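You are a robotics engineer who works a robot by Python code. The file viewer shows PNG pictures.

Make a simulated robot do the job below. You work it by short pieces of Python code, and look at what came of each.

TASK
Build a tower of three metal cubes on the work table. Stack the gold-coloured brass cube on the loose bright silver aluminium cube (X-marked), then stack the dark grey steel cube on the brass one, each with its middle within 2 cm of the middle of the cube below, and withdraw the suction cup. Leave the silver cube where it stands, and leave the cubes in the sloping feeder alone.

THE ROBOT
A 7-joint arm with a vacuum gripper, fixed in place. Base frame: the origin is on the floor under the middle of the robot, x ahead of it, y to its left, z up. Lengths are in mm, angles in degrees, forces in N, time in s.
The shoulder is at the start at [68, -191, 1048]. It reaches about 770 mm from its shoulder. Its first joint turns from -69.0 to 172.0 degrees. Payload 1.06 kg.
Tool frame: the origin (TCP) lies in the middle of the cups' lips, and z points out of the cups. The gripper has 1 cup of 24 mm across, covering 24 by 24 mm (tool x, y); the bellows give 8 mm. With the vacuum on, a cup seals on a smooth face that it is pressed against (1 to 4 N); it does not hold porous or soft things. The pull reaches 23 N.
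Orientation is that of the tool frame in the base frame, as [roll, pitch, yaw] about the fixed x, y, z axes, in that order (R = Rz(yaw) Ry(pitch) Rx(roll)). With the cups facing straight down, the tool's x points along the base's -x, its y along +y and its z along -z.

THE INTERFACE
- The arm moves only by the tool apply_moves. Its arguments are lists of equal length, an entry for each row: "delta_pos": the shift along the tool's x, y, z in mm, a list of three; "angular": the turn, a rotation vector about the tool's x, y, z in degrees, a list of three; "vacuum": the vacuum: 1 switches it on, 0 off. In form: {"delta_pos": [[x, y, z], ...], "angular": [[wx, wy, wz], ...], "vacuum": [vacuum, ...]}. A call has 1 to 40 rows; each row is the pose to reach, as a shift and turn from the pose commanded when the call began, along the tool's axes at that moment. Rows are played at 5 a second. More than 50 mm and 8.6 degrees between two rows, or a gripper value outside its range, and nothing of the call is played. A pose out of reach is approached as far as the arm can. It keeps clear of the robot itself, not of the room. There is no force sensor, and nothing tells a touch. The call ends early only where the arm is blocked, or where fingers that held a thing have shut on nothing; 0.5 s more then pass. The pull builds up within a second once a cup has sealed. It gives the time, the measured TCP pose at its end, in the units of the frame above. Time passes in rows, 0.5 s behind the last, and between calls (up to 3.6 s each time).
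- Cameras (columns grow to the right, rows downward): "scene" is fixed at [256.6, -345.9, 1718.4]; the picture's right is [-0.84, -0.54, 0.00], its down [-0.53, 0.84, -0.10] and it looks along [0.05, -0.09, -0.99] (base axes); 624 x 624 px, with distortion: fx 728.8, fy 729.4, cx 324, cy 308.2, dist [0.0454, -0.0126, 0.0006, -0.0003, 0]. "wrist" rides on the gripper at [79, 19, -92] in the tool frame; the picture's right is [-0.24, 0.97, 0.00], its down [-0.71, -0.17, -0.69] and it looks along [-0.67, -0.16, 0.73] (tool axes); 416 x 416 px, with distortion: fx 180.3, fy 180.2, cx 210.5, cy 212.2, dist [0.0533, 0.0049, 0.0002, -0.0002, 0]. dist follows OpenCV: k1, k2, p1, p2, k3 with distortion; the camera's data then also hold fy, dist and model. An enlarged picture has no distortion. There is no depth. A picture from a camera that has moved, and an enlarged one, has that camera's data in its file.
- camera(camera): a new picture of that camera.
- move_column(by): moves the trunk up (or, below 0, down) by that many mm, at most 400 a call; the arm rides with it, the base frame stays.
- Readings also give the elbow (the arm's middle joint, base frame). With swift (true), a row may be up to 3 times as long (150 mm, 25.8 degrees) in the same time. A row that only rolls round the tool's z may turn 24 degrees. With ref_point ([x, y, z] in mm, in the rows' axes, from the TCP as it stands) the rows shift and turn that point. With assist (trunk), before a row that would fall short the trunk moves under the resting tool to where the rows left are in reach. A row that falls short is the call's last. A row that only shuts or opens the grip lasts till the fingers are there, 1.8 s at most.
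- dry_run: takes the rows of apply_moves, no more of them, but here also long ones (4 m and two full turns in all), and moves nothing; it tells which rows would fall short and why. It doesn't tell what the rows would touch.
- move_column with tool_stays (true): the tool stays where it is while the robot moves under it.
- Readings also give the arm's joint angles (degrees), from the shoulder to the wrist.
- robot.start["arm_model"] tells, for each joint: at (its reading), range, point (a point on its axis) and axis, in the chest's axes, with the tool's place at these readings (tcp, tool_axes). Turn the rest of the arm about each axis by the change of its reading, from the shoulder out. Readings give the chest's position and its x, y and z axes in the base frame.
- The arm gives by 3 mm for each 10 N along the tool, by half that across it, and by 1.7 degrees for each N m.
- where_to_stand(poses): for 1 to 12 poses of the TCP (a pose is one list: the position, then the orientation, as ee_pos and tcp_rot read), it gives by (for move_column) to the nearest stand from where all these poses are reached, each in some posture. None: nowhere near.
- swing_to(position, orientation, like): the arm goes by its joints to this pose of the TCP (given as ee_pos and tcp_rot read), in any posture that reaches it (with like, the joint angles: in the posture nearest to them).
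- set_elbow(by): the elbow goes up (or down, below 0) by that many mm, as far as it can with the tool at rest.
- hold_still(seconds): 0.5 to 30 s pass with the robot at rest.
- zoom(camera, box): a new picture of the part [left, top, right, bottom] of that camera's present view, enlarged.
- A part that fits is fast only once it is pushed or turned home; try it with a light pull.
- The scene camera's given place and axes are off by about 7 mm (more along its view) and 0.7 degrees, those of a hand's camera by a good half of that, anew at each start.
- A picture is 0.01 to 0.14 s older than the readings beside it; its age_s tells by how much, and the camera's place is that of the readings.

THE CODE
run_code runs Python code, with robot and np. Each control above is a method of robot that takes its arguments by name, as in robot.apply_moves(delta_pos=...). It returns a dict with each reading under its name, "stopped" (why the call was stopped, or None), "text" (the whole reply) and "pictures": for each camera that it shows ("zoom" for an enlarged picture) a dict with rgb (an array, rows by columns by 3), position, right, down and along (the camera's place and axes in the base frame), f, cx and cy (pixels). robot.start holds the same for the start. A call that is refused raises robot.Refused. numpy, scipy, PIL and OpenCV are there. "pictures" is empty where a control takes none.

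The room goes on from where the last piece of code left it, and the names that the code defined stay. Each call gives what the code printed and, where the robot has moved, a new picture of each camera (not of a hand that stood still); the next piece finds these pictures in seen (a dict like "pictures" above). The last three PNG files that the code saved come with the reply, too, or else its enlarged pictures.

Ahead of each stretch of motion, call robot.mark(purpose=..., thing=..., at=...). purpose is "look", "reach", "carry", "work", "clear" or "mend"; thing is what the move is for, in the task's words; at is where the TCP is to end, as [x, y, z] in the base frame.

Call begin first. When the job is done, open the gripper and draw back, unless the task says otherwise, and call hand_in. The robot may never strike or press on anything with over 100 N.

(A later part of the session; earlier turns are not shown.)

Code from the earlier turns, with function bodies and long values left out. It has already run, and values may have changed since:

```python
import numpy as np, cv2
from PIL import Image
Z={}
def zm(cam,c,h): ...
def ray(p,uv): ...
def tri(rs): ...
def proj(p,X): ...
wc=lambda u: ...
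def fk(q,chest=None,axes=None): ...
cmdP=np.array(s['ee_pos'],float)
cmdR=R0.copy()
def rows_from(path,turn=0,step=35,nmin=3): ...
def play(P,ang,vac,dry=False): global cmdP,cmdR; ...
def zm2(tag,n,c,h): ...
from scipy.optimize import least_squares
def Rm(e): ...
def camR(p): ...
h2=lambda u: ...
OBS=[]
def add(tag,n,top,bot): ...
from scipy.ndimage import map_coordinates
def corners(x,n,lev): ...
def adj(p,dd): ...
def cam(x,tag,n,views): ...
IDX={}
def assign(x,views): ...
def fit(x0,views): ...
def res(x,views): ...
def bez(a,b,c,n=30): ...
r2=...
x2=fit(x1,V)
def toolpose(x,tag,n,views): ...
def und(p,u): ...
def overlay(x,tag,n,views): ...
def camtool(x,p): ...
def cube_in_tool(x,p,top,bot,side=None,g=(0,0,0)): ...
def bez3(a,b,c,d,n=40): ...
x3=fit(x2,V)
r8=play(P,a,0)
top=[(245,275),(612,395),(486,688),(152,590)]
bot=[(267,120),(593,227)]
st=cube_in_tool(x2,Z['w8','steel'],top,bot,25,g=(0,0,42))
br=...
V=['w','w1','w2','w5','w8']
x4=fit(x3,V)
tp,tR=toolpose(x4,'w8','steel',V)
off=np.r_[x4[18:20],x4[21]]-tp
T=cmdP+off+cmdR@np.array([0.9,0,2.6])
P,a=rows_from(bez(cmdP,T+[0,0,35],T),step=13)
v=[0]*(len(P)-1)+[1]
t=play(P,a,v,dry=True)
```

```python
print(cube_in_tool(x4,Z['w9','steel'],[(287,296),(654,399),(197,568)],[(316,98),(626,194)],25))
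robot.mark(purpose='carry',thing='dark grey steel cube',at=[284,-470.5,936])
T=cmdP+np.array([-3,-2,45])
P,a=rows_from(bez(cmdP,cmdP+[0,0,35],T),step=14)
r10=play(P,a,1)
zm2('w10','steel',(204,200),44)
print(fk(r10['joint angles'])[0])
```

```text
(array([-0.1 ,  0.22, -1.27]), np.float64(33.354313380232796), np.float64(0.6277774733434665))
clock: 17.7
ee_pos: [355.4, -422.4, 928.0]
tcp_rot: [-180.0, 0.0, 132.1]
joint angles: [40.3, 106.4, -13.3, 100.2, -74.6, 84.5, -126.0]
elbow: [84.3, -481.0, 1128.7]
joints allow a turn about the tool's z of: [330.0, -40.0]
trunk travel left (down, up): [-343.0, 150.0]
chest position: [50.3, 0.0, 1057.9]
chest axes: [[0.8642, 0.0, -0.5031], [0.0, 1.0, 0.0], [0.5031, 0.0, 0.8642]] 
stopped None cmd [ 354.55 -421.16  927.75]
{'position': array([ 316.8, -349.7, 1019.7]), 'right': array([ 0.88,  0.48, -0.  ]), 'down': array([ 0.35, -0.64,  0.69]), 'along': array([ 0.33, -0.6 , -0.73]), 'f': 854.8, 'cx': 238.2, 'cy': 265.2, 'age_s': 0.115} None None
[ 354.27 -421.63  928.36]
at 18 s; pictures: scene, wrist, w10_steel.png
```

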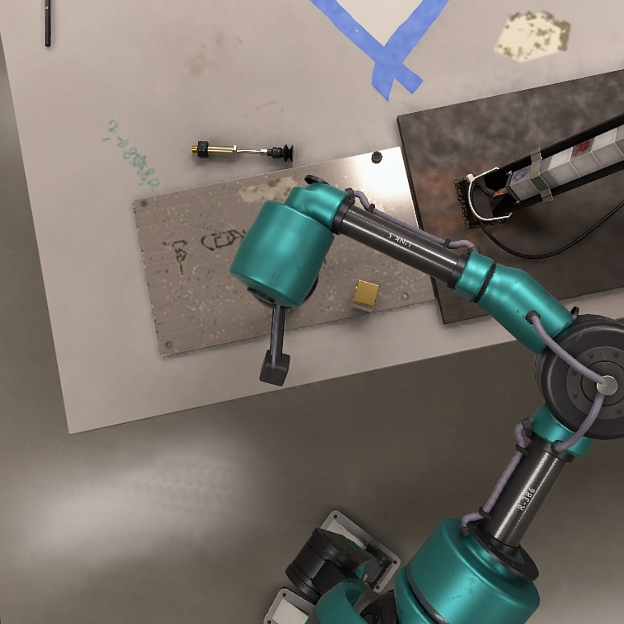

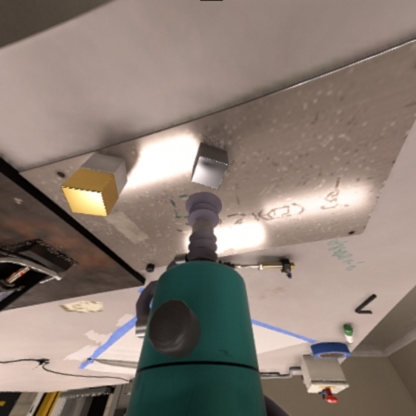

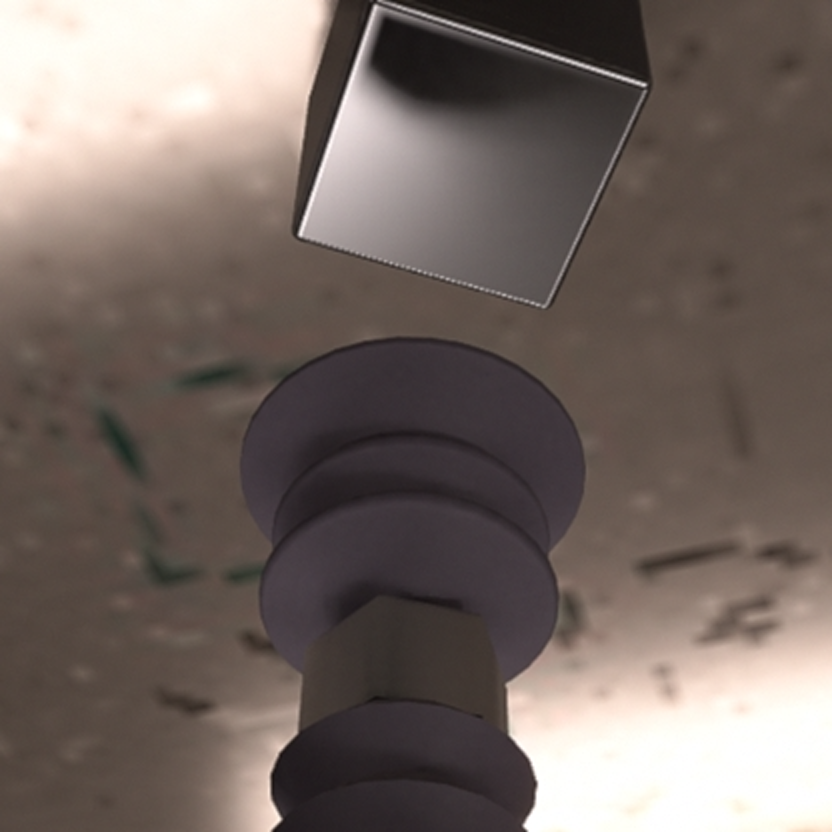

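```python
def rimpts(p,c,ax):
    g=cv2.GaussianBlur(cv2.resize(p['rgb'],(832,832),interpolation=cv2.INTER_CUBIC).astype(float),(0,0),1.0)
    out=[]
    for th in np.radians(np.arange(-20,201,6)):
        rr=np.linspace(.95,1.05,40);xs=c[0]+ax[0]*rr*np.cos(th);ys=c[1]-ax[1]*rr*np.sin(th)
        v=sum(np.gradient(map_coordinates(g[...,k],[ys,xs],order=1))**2 for k in range(3));i=v.argmax();out.append(h2((xs[i],ys[i])))
    return np.array(out)
RIM={'w10':(Z['w10','steel'],rimpts(Z['w10','steel'],(412,470),(173,133))),
     'w9':(Z['w9','steel'],rimpts(Z['w9','steel'],(412,521),(178,134))),
     'w3b':(Z['w3b','brass'],rimpts(Z['w3b','brass'],(412,502),(176,134)))}
add('w9','steel',[(287,296),(654,399),(197,568)],[(316,98),(626,194)])
add('w3','brass',[(321,154),(677,333),(138,432)],[(645,110),(182,208)])
V=['w','w1','w2','w5','w8','w3','w9']
def res2(y):
    x=y[:-3];rad,c3,c9=y[-3:]
    o=[x[:3]/3,x[3:6]/.35,x[6:9]/[6,6,10],x[9:12]/.6,[(x[23]-x[22])/.3]]
    for k in range(len(V)): o+= [x[24+6*k:27+6*k]/1.0,x[27+6*k:30+6*k]/.12]
    for tag,cz in(('w10',0),('w9',c9),('w3b',c3)):
        p=camtool(x,RIM[tag][0]);e=[]
        for u in RIM[tag][1]:
            oo,dd=ray(p,u);X=oo+dd*(-0.2-cz-oo[2])/dd[2];e.append((np.hypot(X[0],X[1])-rad)/.2)
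        o.append(e)
    for tag,n,cz in(('w9','steel',c9),('w3','brass',c3)):
        tp,tR=toolpose(x,tag,n,V);o.append([(tp[2]+cz-x[21])/.3])
    for tag,n,u,lev,sg in OBS:
        dd=proj(cam(x,tag,n,V),corners(x,n,lev))-u;o.append(dd[IDX[(tag,n,u)]]/sg)
    return np.concatenate(o)
xx=np.r_[x4,np.zeros(12)];assign(xx,V)
f=least_squares(res2,np.r_[xx,12,3.5,6],loss='soft_l1');x5=f.x[:-3]
print(f.x[:24],f.x[-3:],np.sqrt(np.mean(f.fun**2)));print(x5[24:].reshape(-1,6))
for tag,n in(('w3','brass'),('w9','steel')):
    tp,tR=toolpose(x5,tag,n,V);c=corners(x5,n,0).mean(0);print(n,'base',c-tp,'tool',tR.T@(c-tp))
zm2('w10b','steel',(208,166),34)
```

```text
[   3.98    0.33   -0.85    0.23    0.34    0.27   -4.      1.65  -12.09    1.31    0.04   -0.66  363.79 -569.99   -0.26  282.01 -468.46    0.3
  358.29 -416.25    0.16  889.8    24.87   25.03] [12.5   3.47  5.66] 0.5959134002883207
[[ 0.25 -0.27  0.35  0.07  0.02  0.05]
 [ 0.15  0.52  0.46 -0.07 -0.02  0.06]
 [-1.03  0.34  0.2  -0.02 -0.02 -0.03]
 [ 1.22  0.49  0.22 -0.01  0.04 -0.08]
 [-0.22 -0.77 -0.44  0.02 -0.01  0.01]
 [ 0.25  0.08 -0.5   0.01  0.01  0.  ]
 [-0.55 -0.02  0.17  0.01 -0.01 -0.02]]
brass base [-1.75  3.87  3.46] tool [ 4.24  0.43 -3.44]
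steel base [-1.4   3.46  5.56] tool [ 3.51  1.27 -5.56]
{'position': array([ 316.8, -349.7, 1019.7]), 'right': array([ 0.88,  0.48, -0.  ]), 'down': array([ 0.35, -0.64,  0.69]), 'along': array([ 0.33, -0.6 , -0.73]), 'f': 1105.5, 'cx': 223.3, 'cy': 488.8, 'age_s': 0.115} None None
at 18 s; pictures: w10b_steel.png
```

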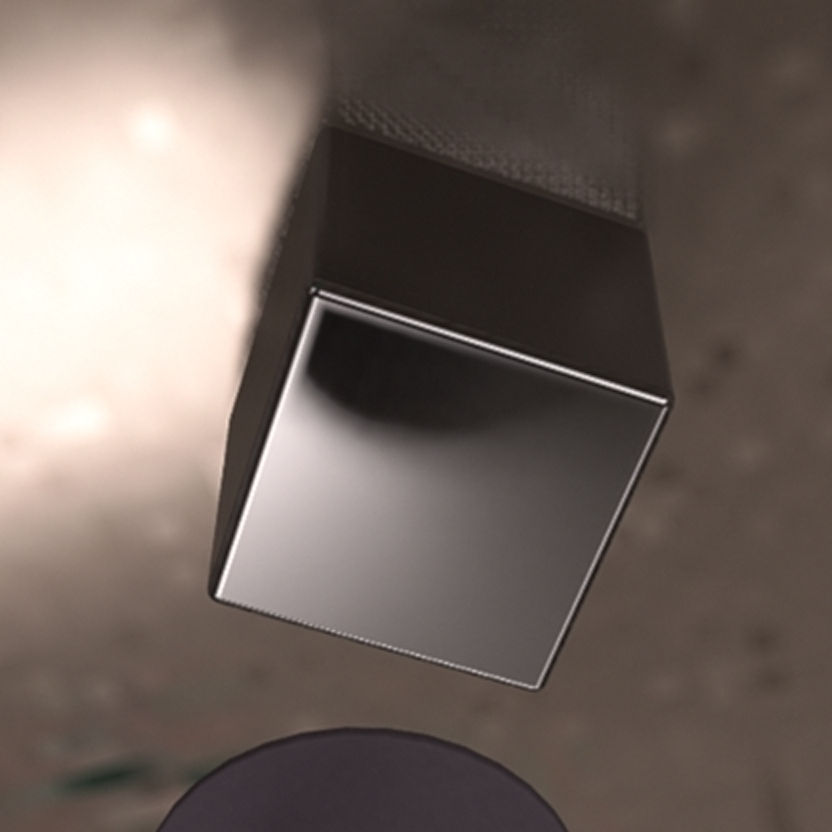

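```python
st=cube_in_tool(x5,Z['w10b','steel'],[(310,284),(675,402),(542,694),(208,599)],[(325,124),(646,228)],g=(0,0,40))
print(st,cmdP+Rm(r10['tcp_rot'])@st[0])
T=np.array([356.3,-415.8,883.0])
P,a=rows_from(bez(cmdP,T+[0,0,38],T),step=13)
v=[0]*(len(P)-1)+[1]
t=play(P,a,v,dry=True);print(t,P)
if 'every row' in t and np.linalg.norm((cmdP+Rm(r10['tcp_rot'])@st[0]-T)[:2])<2:
    robot.mark(purpose='mend',thing='dark grey steel cube',at=T.tolist())
    r11=play(P,a,v)
    zm2('w11','steel',(204,200),44)
    print(fk(r11['joint angles'])[0])
```

```text
(array([ 1.69,  4.58, 38.11]), np.float64(32.62213367163164), np.float64(0.8884942003464266)) [ 356.82 -416.84  889.64]
every row is in reach [[ 355.06 -419.6   924.82]
 [ 355.71 -417.62  916.66]
 [ 356.09 -416.46  905.76]
 [ 356.25 -415.95  894.81]
 [ 356.3  -415.81  886.37]
 [ 356.3  -415.8   883.  ]]
clock: 19.4
ee_pos: [358.0, -415.2, 884.8]
tcp_rot: [-180.0, 0.1, 132.1]
joint angles: [36.5, 102.9, -14.2, 101.7, -79.0, 80.1, -123.6]
elbow: [87.5, -485.2, 1112.3]
joints allow a turn about the tool's z of: [330.0, -50.0]
trunk travel left (down, up): [-343.0, 150.0]
chest position: [50.1, 0.2, 1057.9]
chest axes: [[0.8643, -0.0001, -0.5029], [0.0, 1.0, -0.0002], [0.5029, 0.0001, 0.8643]] 
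stopped None cmd [ 356.3 -415.8  883. ]
{'position': array([ 318.5, -344.2,  976.8]), 'right': array([ 0.88,  0.48, -0.  ]), 'down': array([ 0.35, -0.64,  0.69]), 'along': array([ 0.33, -0.6 , -0.73]), 'f': 854.8, 'cx': 238.2, 'cy': 265.2, 'age_s': 0.13} None None
[ 355.9  -416.37  884.92]
at 19 s; pictures: scene, wrist, w11_steel.png
```

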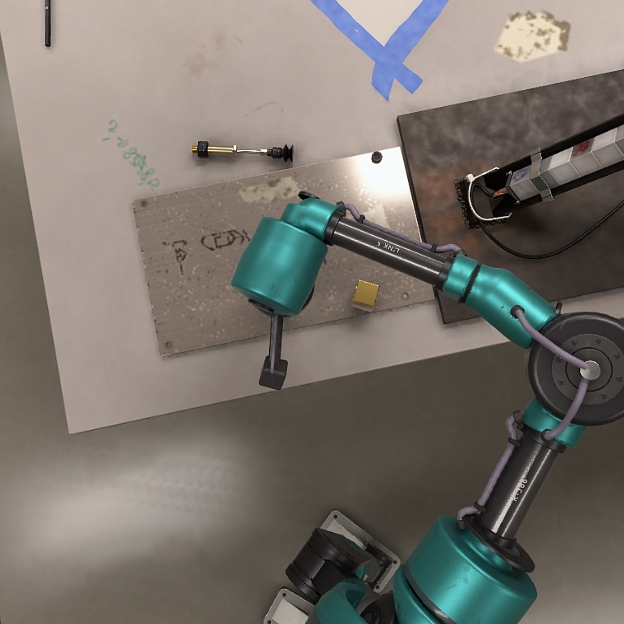

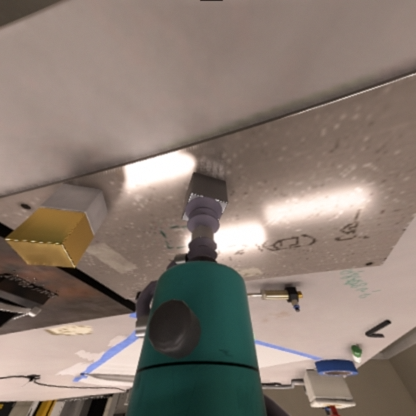

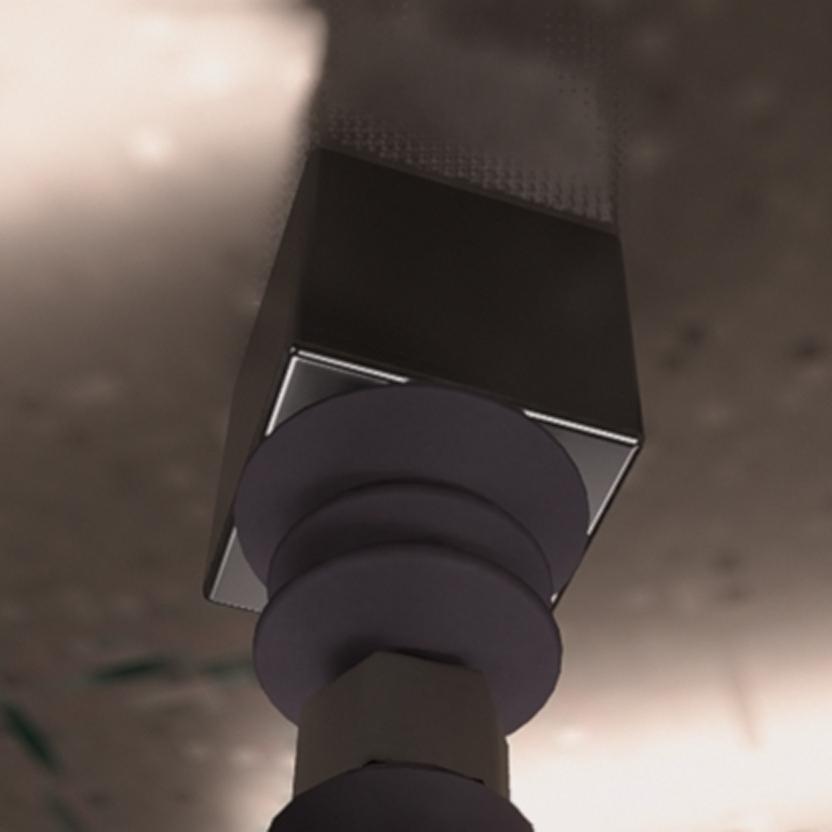

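```python
st=cube_in_tool(x5,Z['w11','steel'],[(290,344),(647,440),(201,600)],[(318,146),(620,236)]);print(st)
turn=-7.8
T=np.array([281.3,-468.0,961])
P,a=rows_from(np.vstack([cmdP,bez3(cmdP+[0,0,20],cmdP+[0,0,92],T+[14,9,40],T)]),turn=turn,step=22)
a=turn*np.clip((np.arange(1,len(P)+1)-2)/(len(P)-2),0,1)
t=play(P,a,1,dry=True);print(t,P)
if 'every row' in t:
    robot.mark(purpose='carry',thing='dark grey steel cube',at=[281.3,-468.0,937])
    r12=play(P,a,1)
    zm2('w12','brass',(206,178),56)
    print(fk(r12['joint angles'])[0])
```

```text
(array([-0.93, -0.01, -4.27]), np.float64(33.1341989174916), np.float64(0.6905675305485842))
every row is in reach [[ 356.3  -415.8   886.27]
 [ 356.3  -415.8   895.3 ]
 [ 356.15 -415.91  908.95]
 [ 354.05 -417.4   925.84]
 [ 348.43 -421.36  943.95]
 [ 338.67 -428.25  960.6 ]
 [ 325.4  -437.58  973.13]
 [ 310.41 -448.06  979.33]
 [ 296.52 -457.71  978.12]
 [ 286.93 -464.26  971.19]
 [ 282.47 -467.24  963.95]
 [ 281.3  -468.    961.  ]]
clock: 22.2
ee_pos: [283.8, -469.8, 960.6]
tcp_rot: [180.0, 0.1, 140.1]
joint angles: [69.5, 119.2, -43.9, 103.1, -68.6, 84.2, -147.6]
elbow: [1.9, -466.6, 1160.9]
joints allow a turn about the tool's z of: [340.0, -20.0]
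trunk travel left (down, up): [-343.0, 150.0]
chest position: [50.3, -0.1, 1057.9]
chest axes: [[0.8642, 0.0, -0.5031], [0.0, 1.0, 0.0001], [0.5031, -0.0001, 0.8642]] 
stopped None cmd [ 281.3 -468.   961. ]
{'position': array([ 234.5, -403.2, 1053.5]), 'right': array([ 0.8 ,  0.59, -0.  ]), 'down': array([ 0.43, -0.58,  0.69]), 'along': array([ 0.41, -0.55, -0.73]), 'f': 673.9, 'cx': 224.5, 'cy': 333.7, 'age_s': 0.11} None None
[ 281.94 -469.2   961.59]
at 22 s; pictures: scene, wrist, w12_brass.png
```

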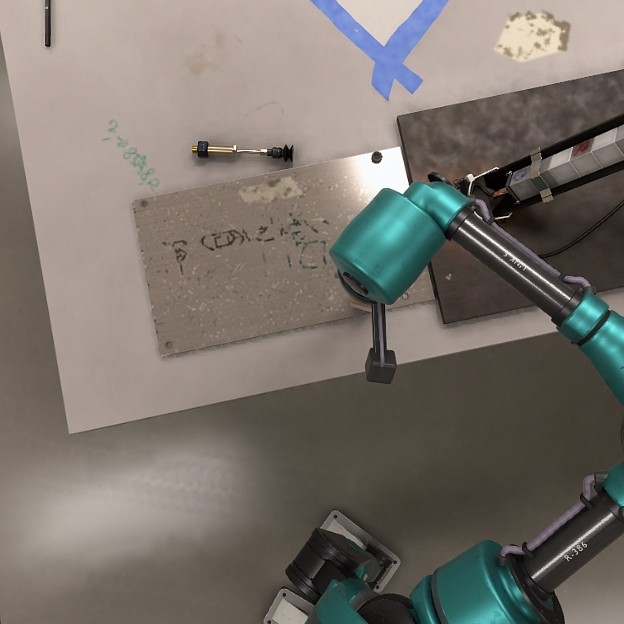

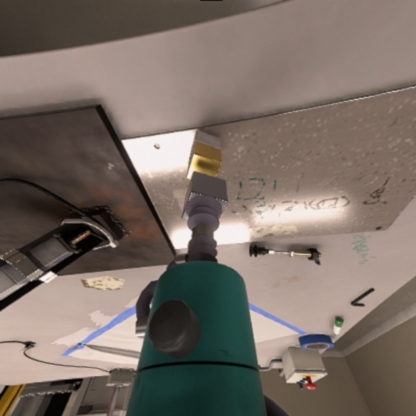

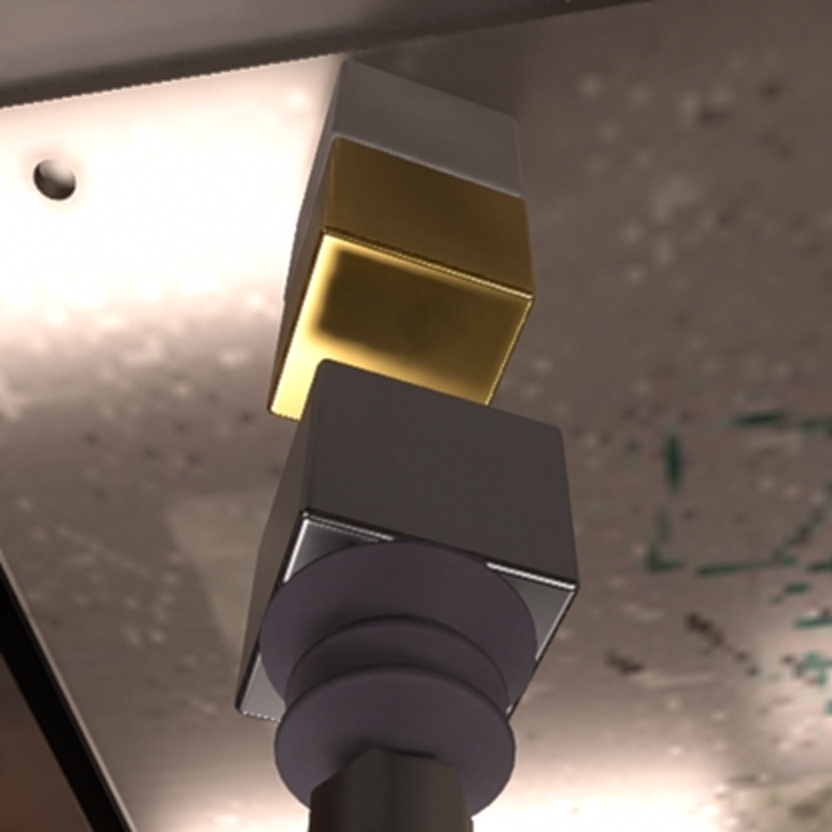

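```python
p=Z['w12','brass']
h=cube_in_tool(x5,p,[(303,510),(581,586),(234,712)],[(321,357),(561,429)])
b=cube_in_tool(x5,p,[(323,228),(536,296),(267,414)],[(335,137),(525,199)],g=(0,0,46))
print(h,b,cmdR@(b[0]-h[0]))
dlt=b[0]-np.array([-0.7,0,-4.6]);dlt[2]-=25;print(dlt)
T=cmdP+cmdR@(dlt+[0,0,0.8])
P,a=rows_from(bez(cmdP,T+[0,0,18],T),step=7)
t=play(P,a,1,dry=True);print(t,P)
if 'every row' in t and 934<T[2]<938.5 and np.linalg.norm(dlt[:2])<5:
    robot.mark(purpose='carry',thing='dark grey steel cube',at=T.tolist())
    r13=play(P,a,1)
    zm2('w13','brass',(206,180),52)
    print(fk(r13['joint angles'])[0])
```

```text
(array([-0.98, -0.12, -2.81]), np.float64(33.009949185752895), np.float64(0.3289421700678968)) (array([ 0.96, -0.86, 46.22]), np.float64(32.62822793194076), np.float64(0.275671037030637)) [ -1.96   0.67 -49.03]
[ 1.66 -0.86 25.82]
every row is in reach [[ 280.93 -467.92  959.06]
 [ 280.28 -467.78  954.15]
 [ 279.79 -467.67  947.74]
 [ 279.55 -467.61  941.31]
 [ 279.48 -467.6   936.36]
 [ 279.48 -467.6   934.38]]
clock: 23.5
ee_pos: [278.8, -468.7, 937.6]
tcp_rot: [-180.0, 0.3, 140.0]
joint angles: [70.3, 119.0, -48.5, 105.0, -70.0, 80.1, -147.2]
elbow: [1.5, -464.4, 1156.9]
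joints allow a turn about the tool's z of: [340.0, -20.0]
trunk travel left (down, up): [-343.0, 150.0]
chest position: [50.0, 0.4, 1058.0]
chest axes: [[0.8644, -0.0002, -0.5028], [0.0, 1.0, -0.0003], [0.5028, 0.0003, 0.8644]] 
stopped None cmd [ 279.48 -467.6   934.38]
{'position': array([ 231.9, -402. , 1028.7]), 'right': array([0.81, 0.59, 0.  ]), 'down': array([ 0.43, -0.58,  0.69]), 'along': array([ 0.41, -0.55, -0.72]), 'f': 725.0, 'cx': 225.8, 'cy': 335.6, 'age_s': 0.125} None None
[ 278.69 -468.7   937.43]
at 24 s; pictures: scene, wrist, w13_brass.png
```

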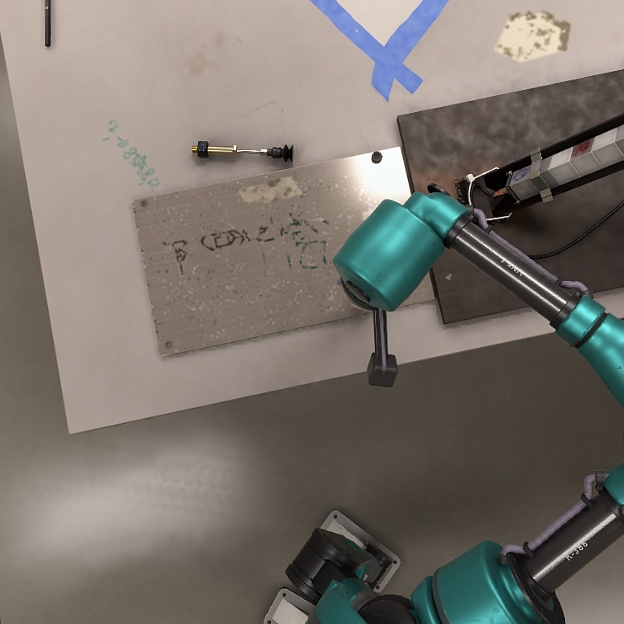

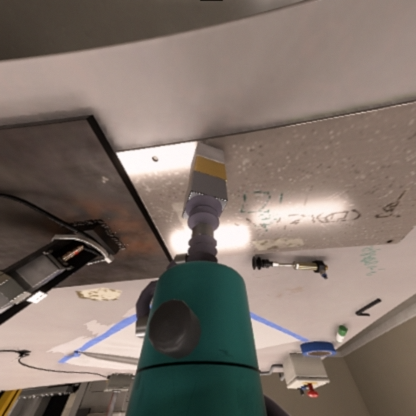

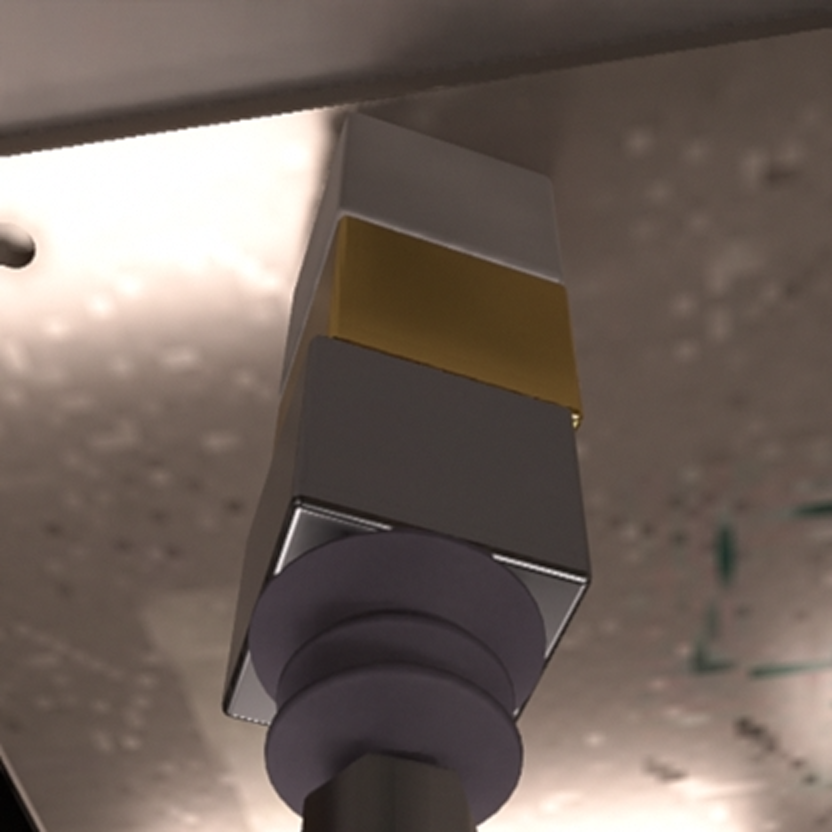

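```python
T=cmdP+[0,0,115]
P,a=rows_from([cmdP,T],step=22)
t=play(P,a,0,dry=True);print(t)
if 'every row' in t:
    robot.mark(purpose='clear',thing='dark grey steel cube',at=T.tolist())
    play(np.array([cmdP]),[0],0)
    r14=play(P,a,0)
    zm2('w14','tower',(208,122),36)
```

```text
every row is in reach
clock: 24.3
ee_pos: [278.7, -468.1, 935.7]
tcp_rot: [179.9, 0.0, 139.9]
joint angles: [70.3, 118.9, -48.8, 104.9, -69.9, 80.1, -147.3]
elbow: [1.9, -464.4, 1158.1]
joints allow a turn about the tool's z of: [340.0, -20.0]
trunk travel left (down, up): [-343.0, 150.0]
chest position: [50.2, 0.2, 1057.9]
chest axes: [[0.8643, -0.0001, -0.503], [0.0, 1.0, -0.0002], [0.503, 0.0002, 0.8643]] 
stopped None cmd [ 279.48 -467.6   934.38]
clock: 26.3
ee_pos: [281.0, -469.2, 1049.4]
tcp_rot: [180.0, -0.2, 139.9]
joint angles: [64.6, 122.4, -28.6, 95.4, -62.5, 97.0, -150.1]
elbow: [3.9, -454.8, 1185.5]
joints allow a turn about the tool's z of: [340.0, -30.0]
trunk travel left (down, up): [-343.0, 150.0]
chest position: [50.3, 0.0, 1057.9]
chest axes: [[0.8642, 0.0, -0.5031], [0.0, 1.0, 0.0], [0.5031, 0.0, 0.8642]] 
stopped None cmd [ 279.48 -467.6  1049.38]
{'position': array([ 233.2, -402.7, 1142. ]), 'right': array([0.81, 0.59, 0.  ]), 'down': array([ 0.43, -0.59,  0.68]), 'along': array([ 0.41, -0.55, -0.73]), 'f': 1049.0, 'cx': 222.1, 'cy': 722.5, 'age_s': 0.121} None None
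at 26 s; pictures: scene, wrist, w14_tower.png
```

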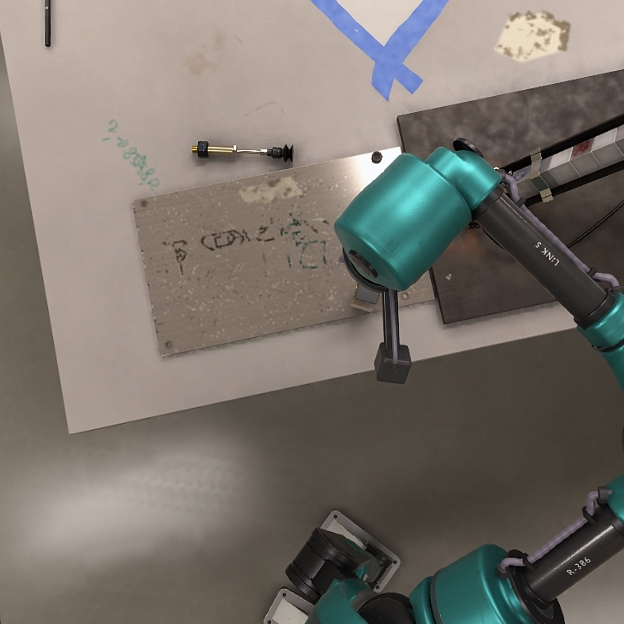

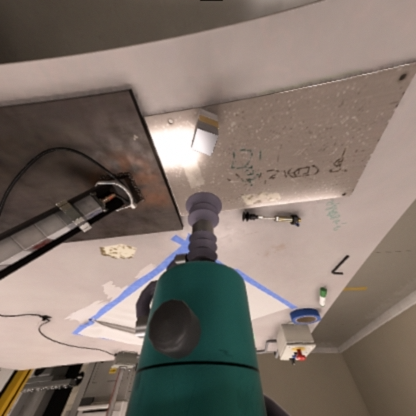

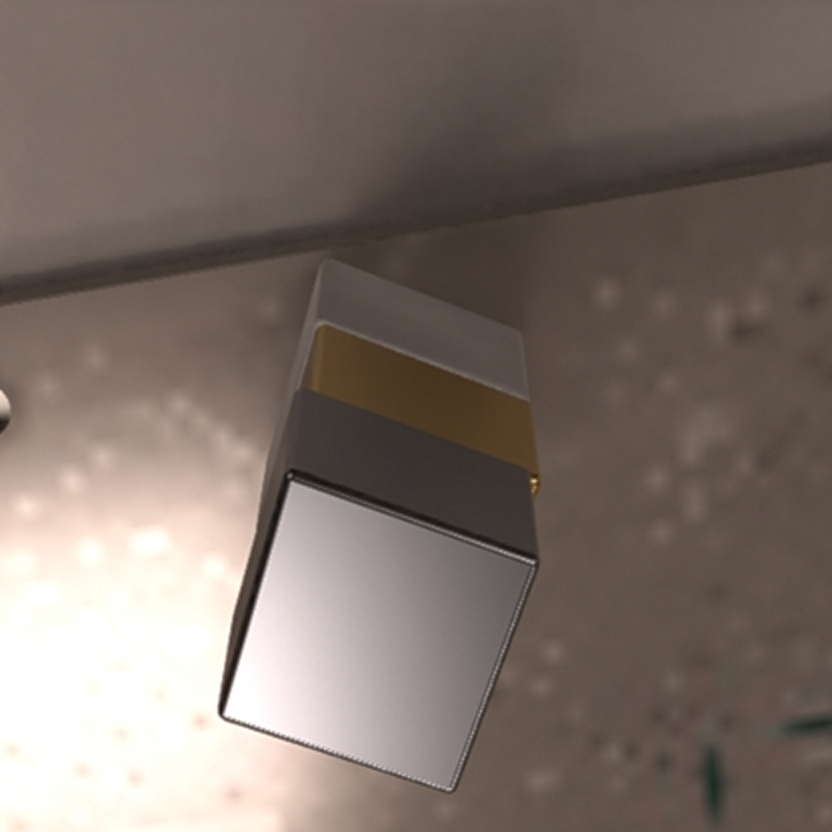

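```python
e=zm('scene',(365,297),26)
Image.fromarray(np.hstack([Z['s','silver']['rgb'],e['rgb']])).save('final.png')
```

```text
at 26 s; pictures: final.png
```

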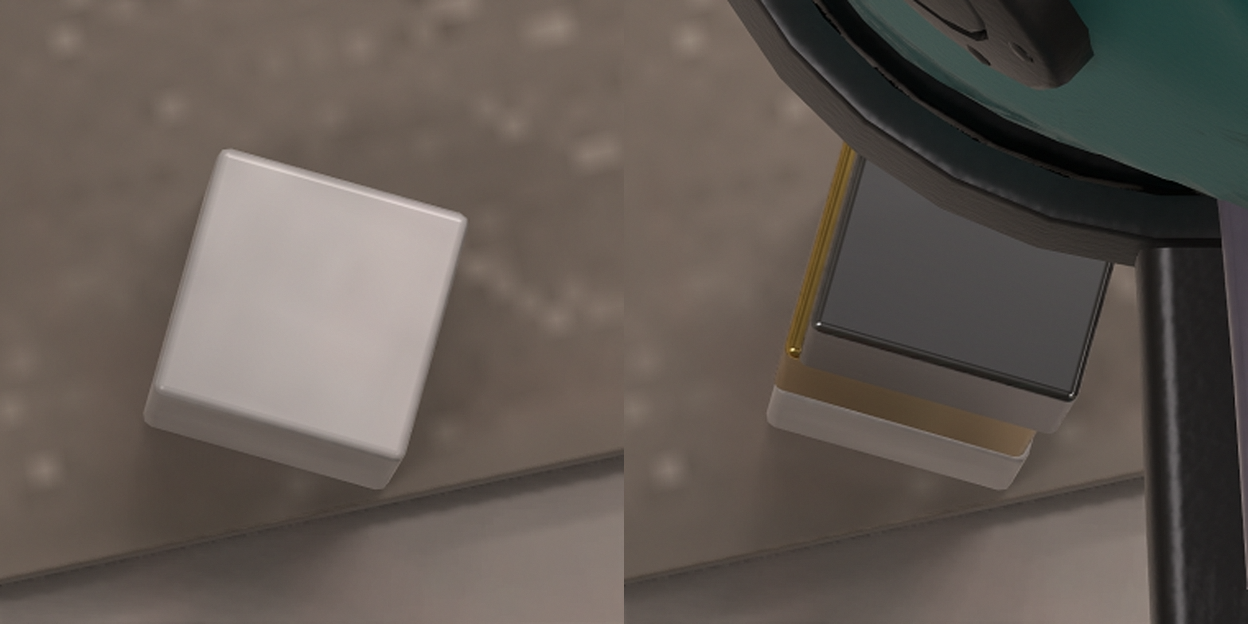

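Request:
hand_in()

```text
Handed in.
```

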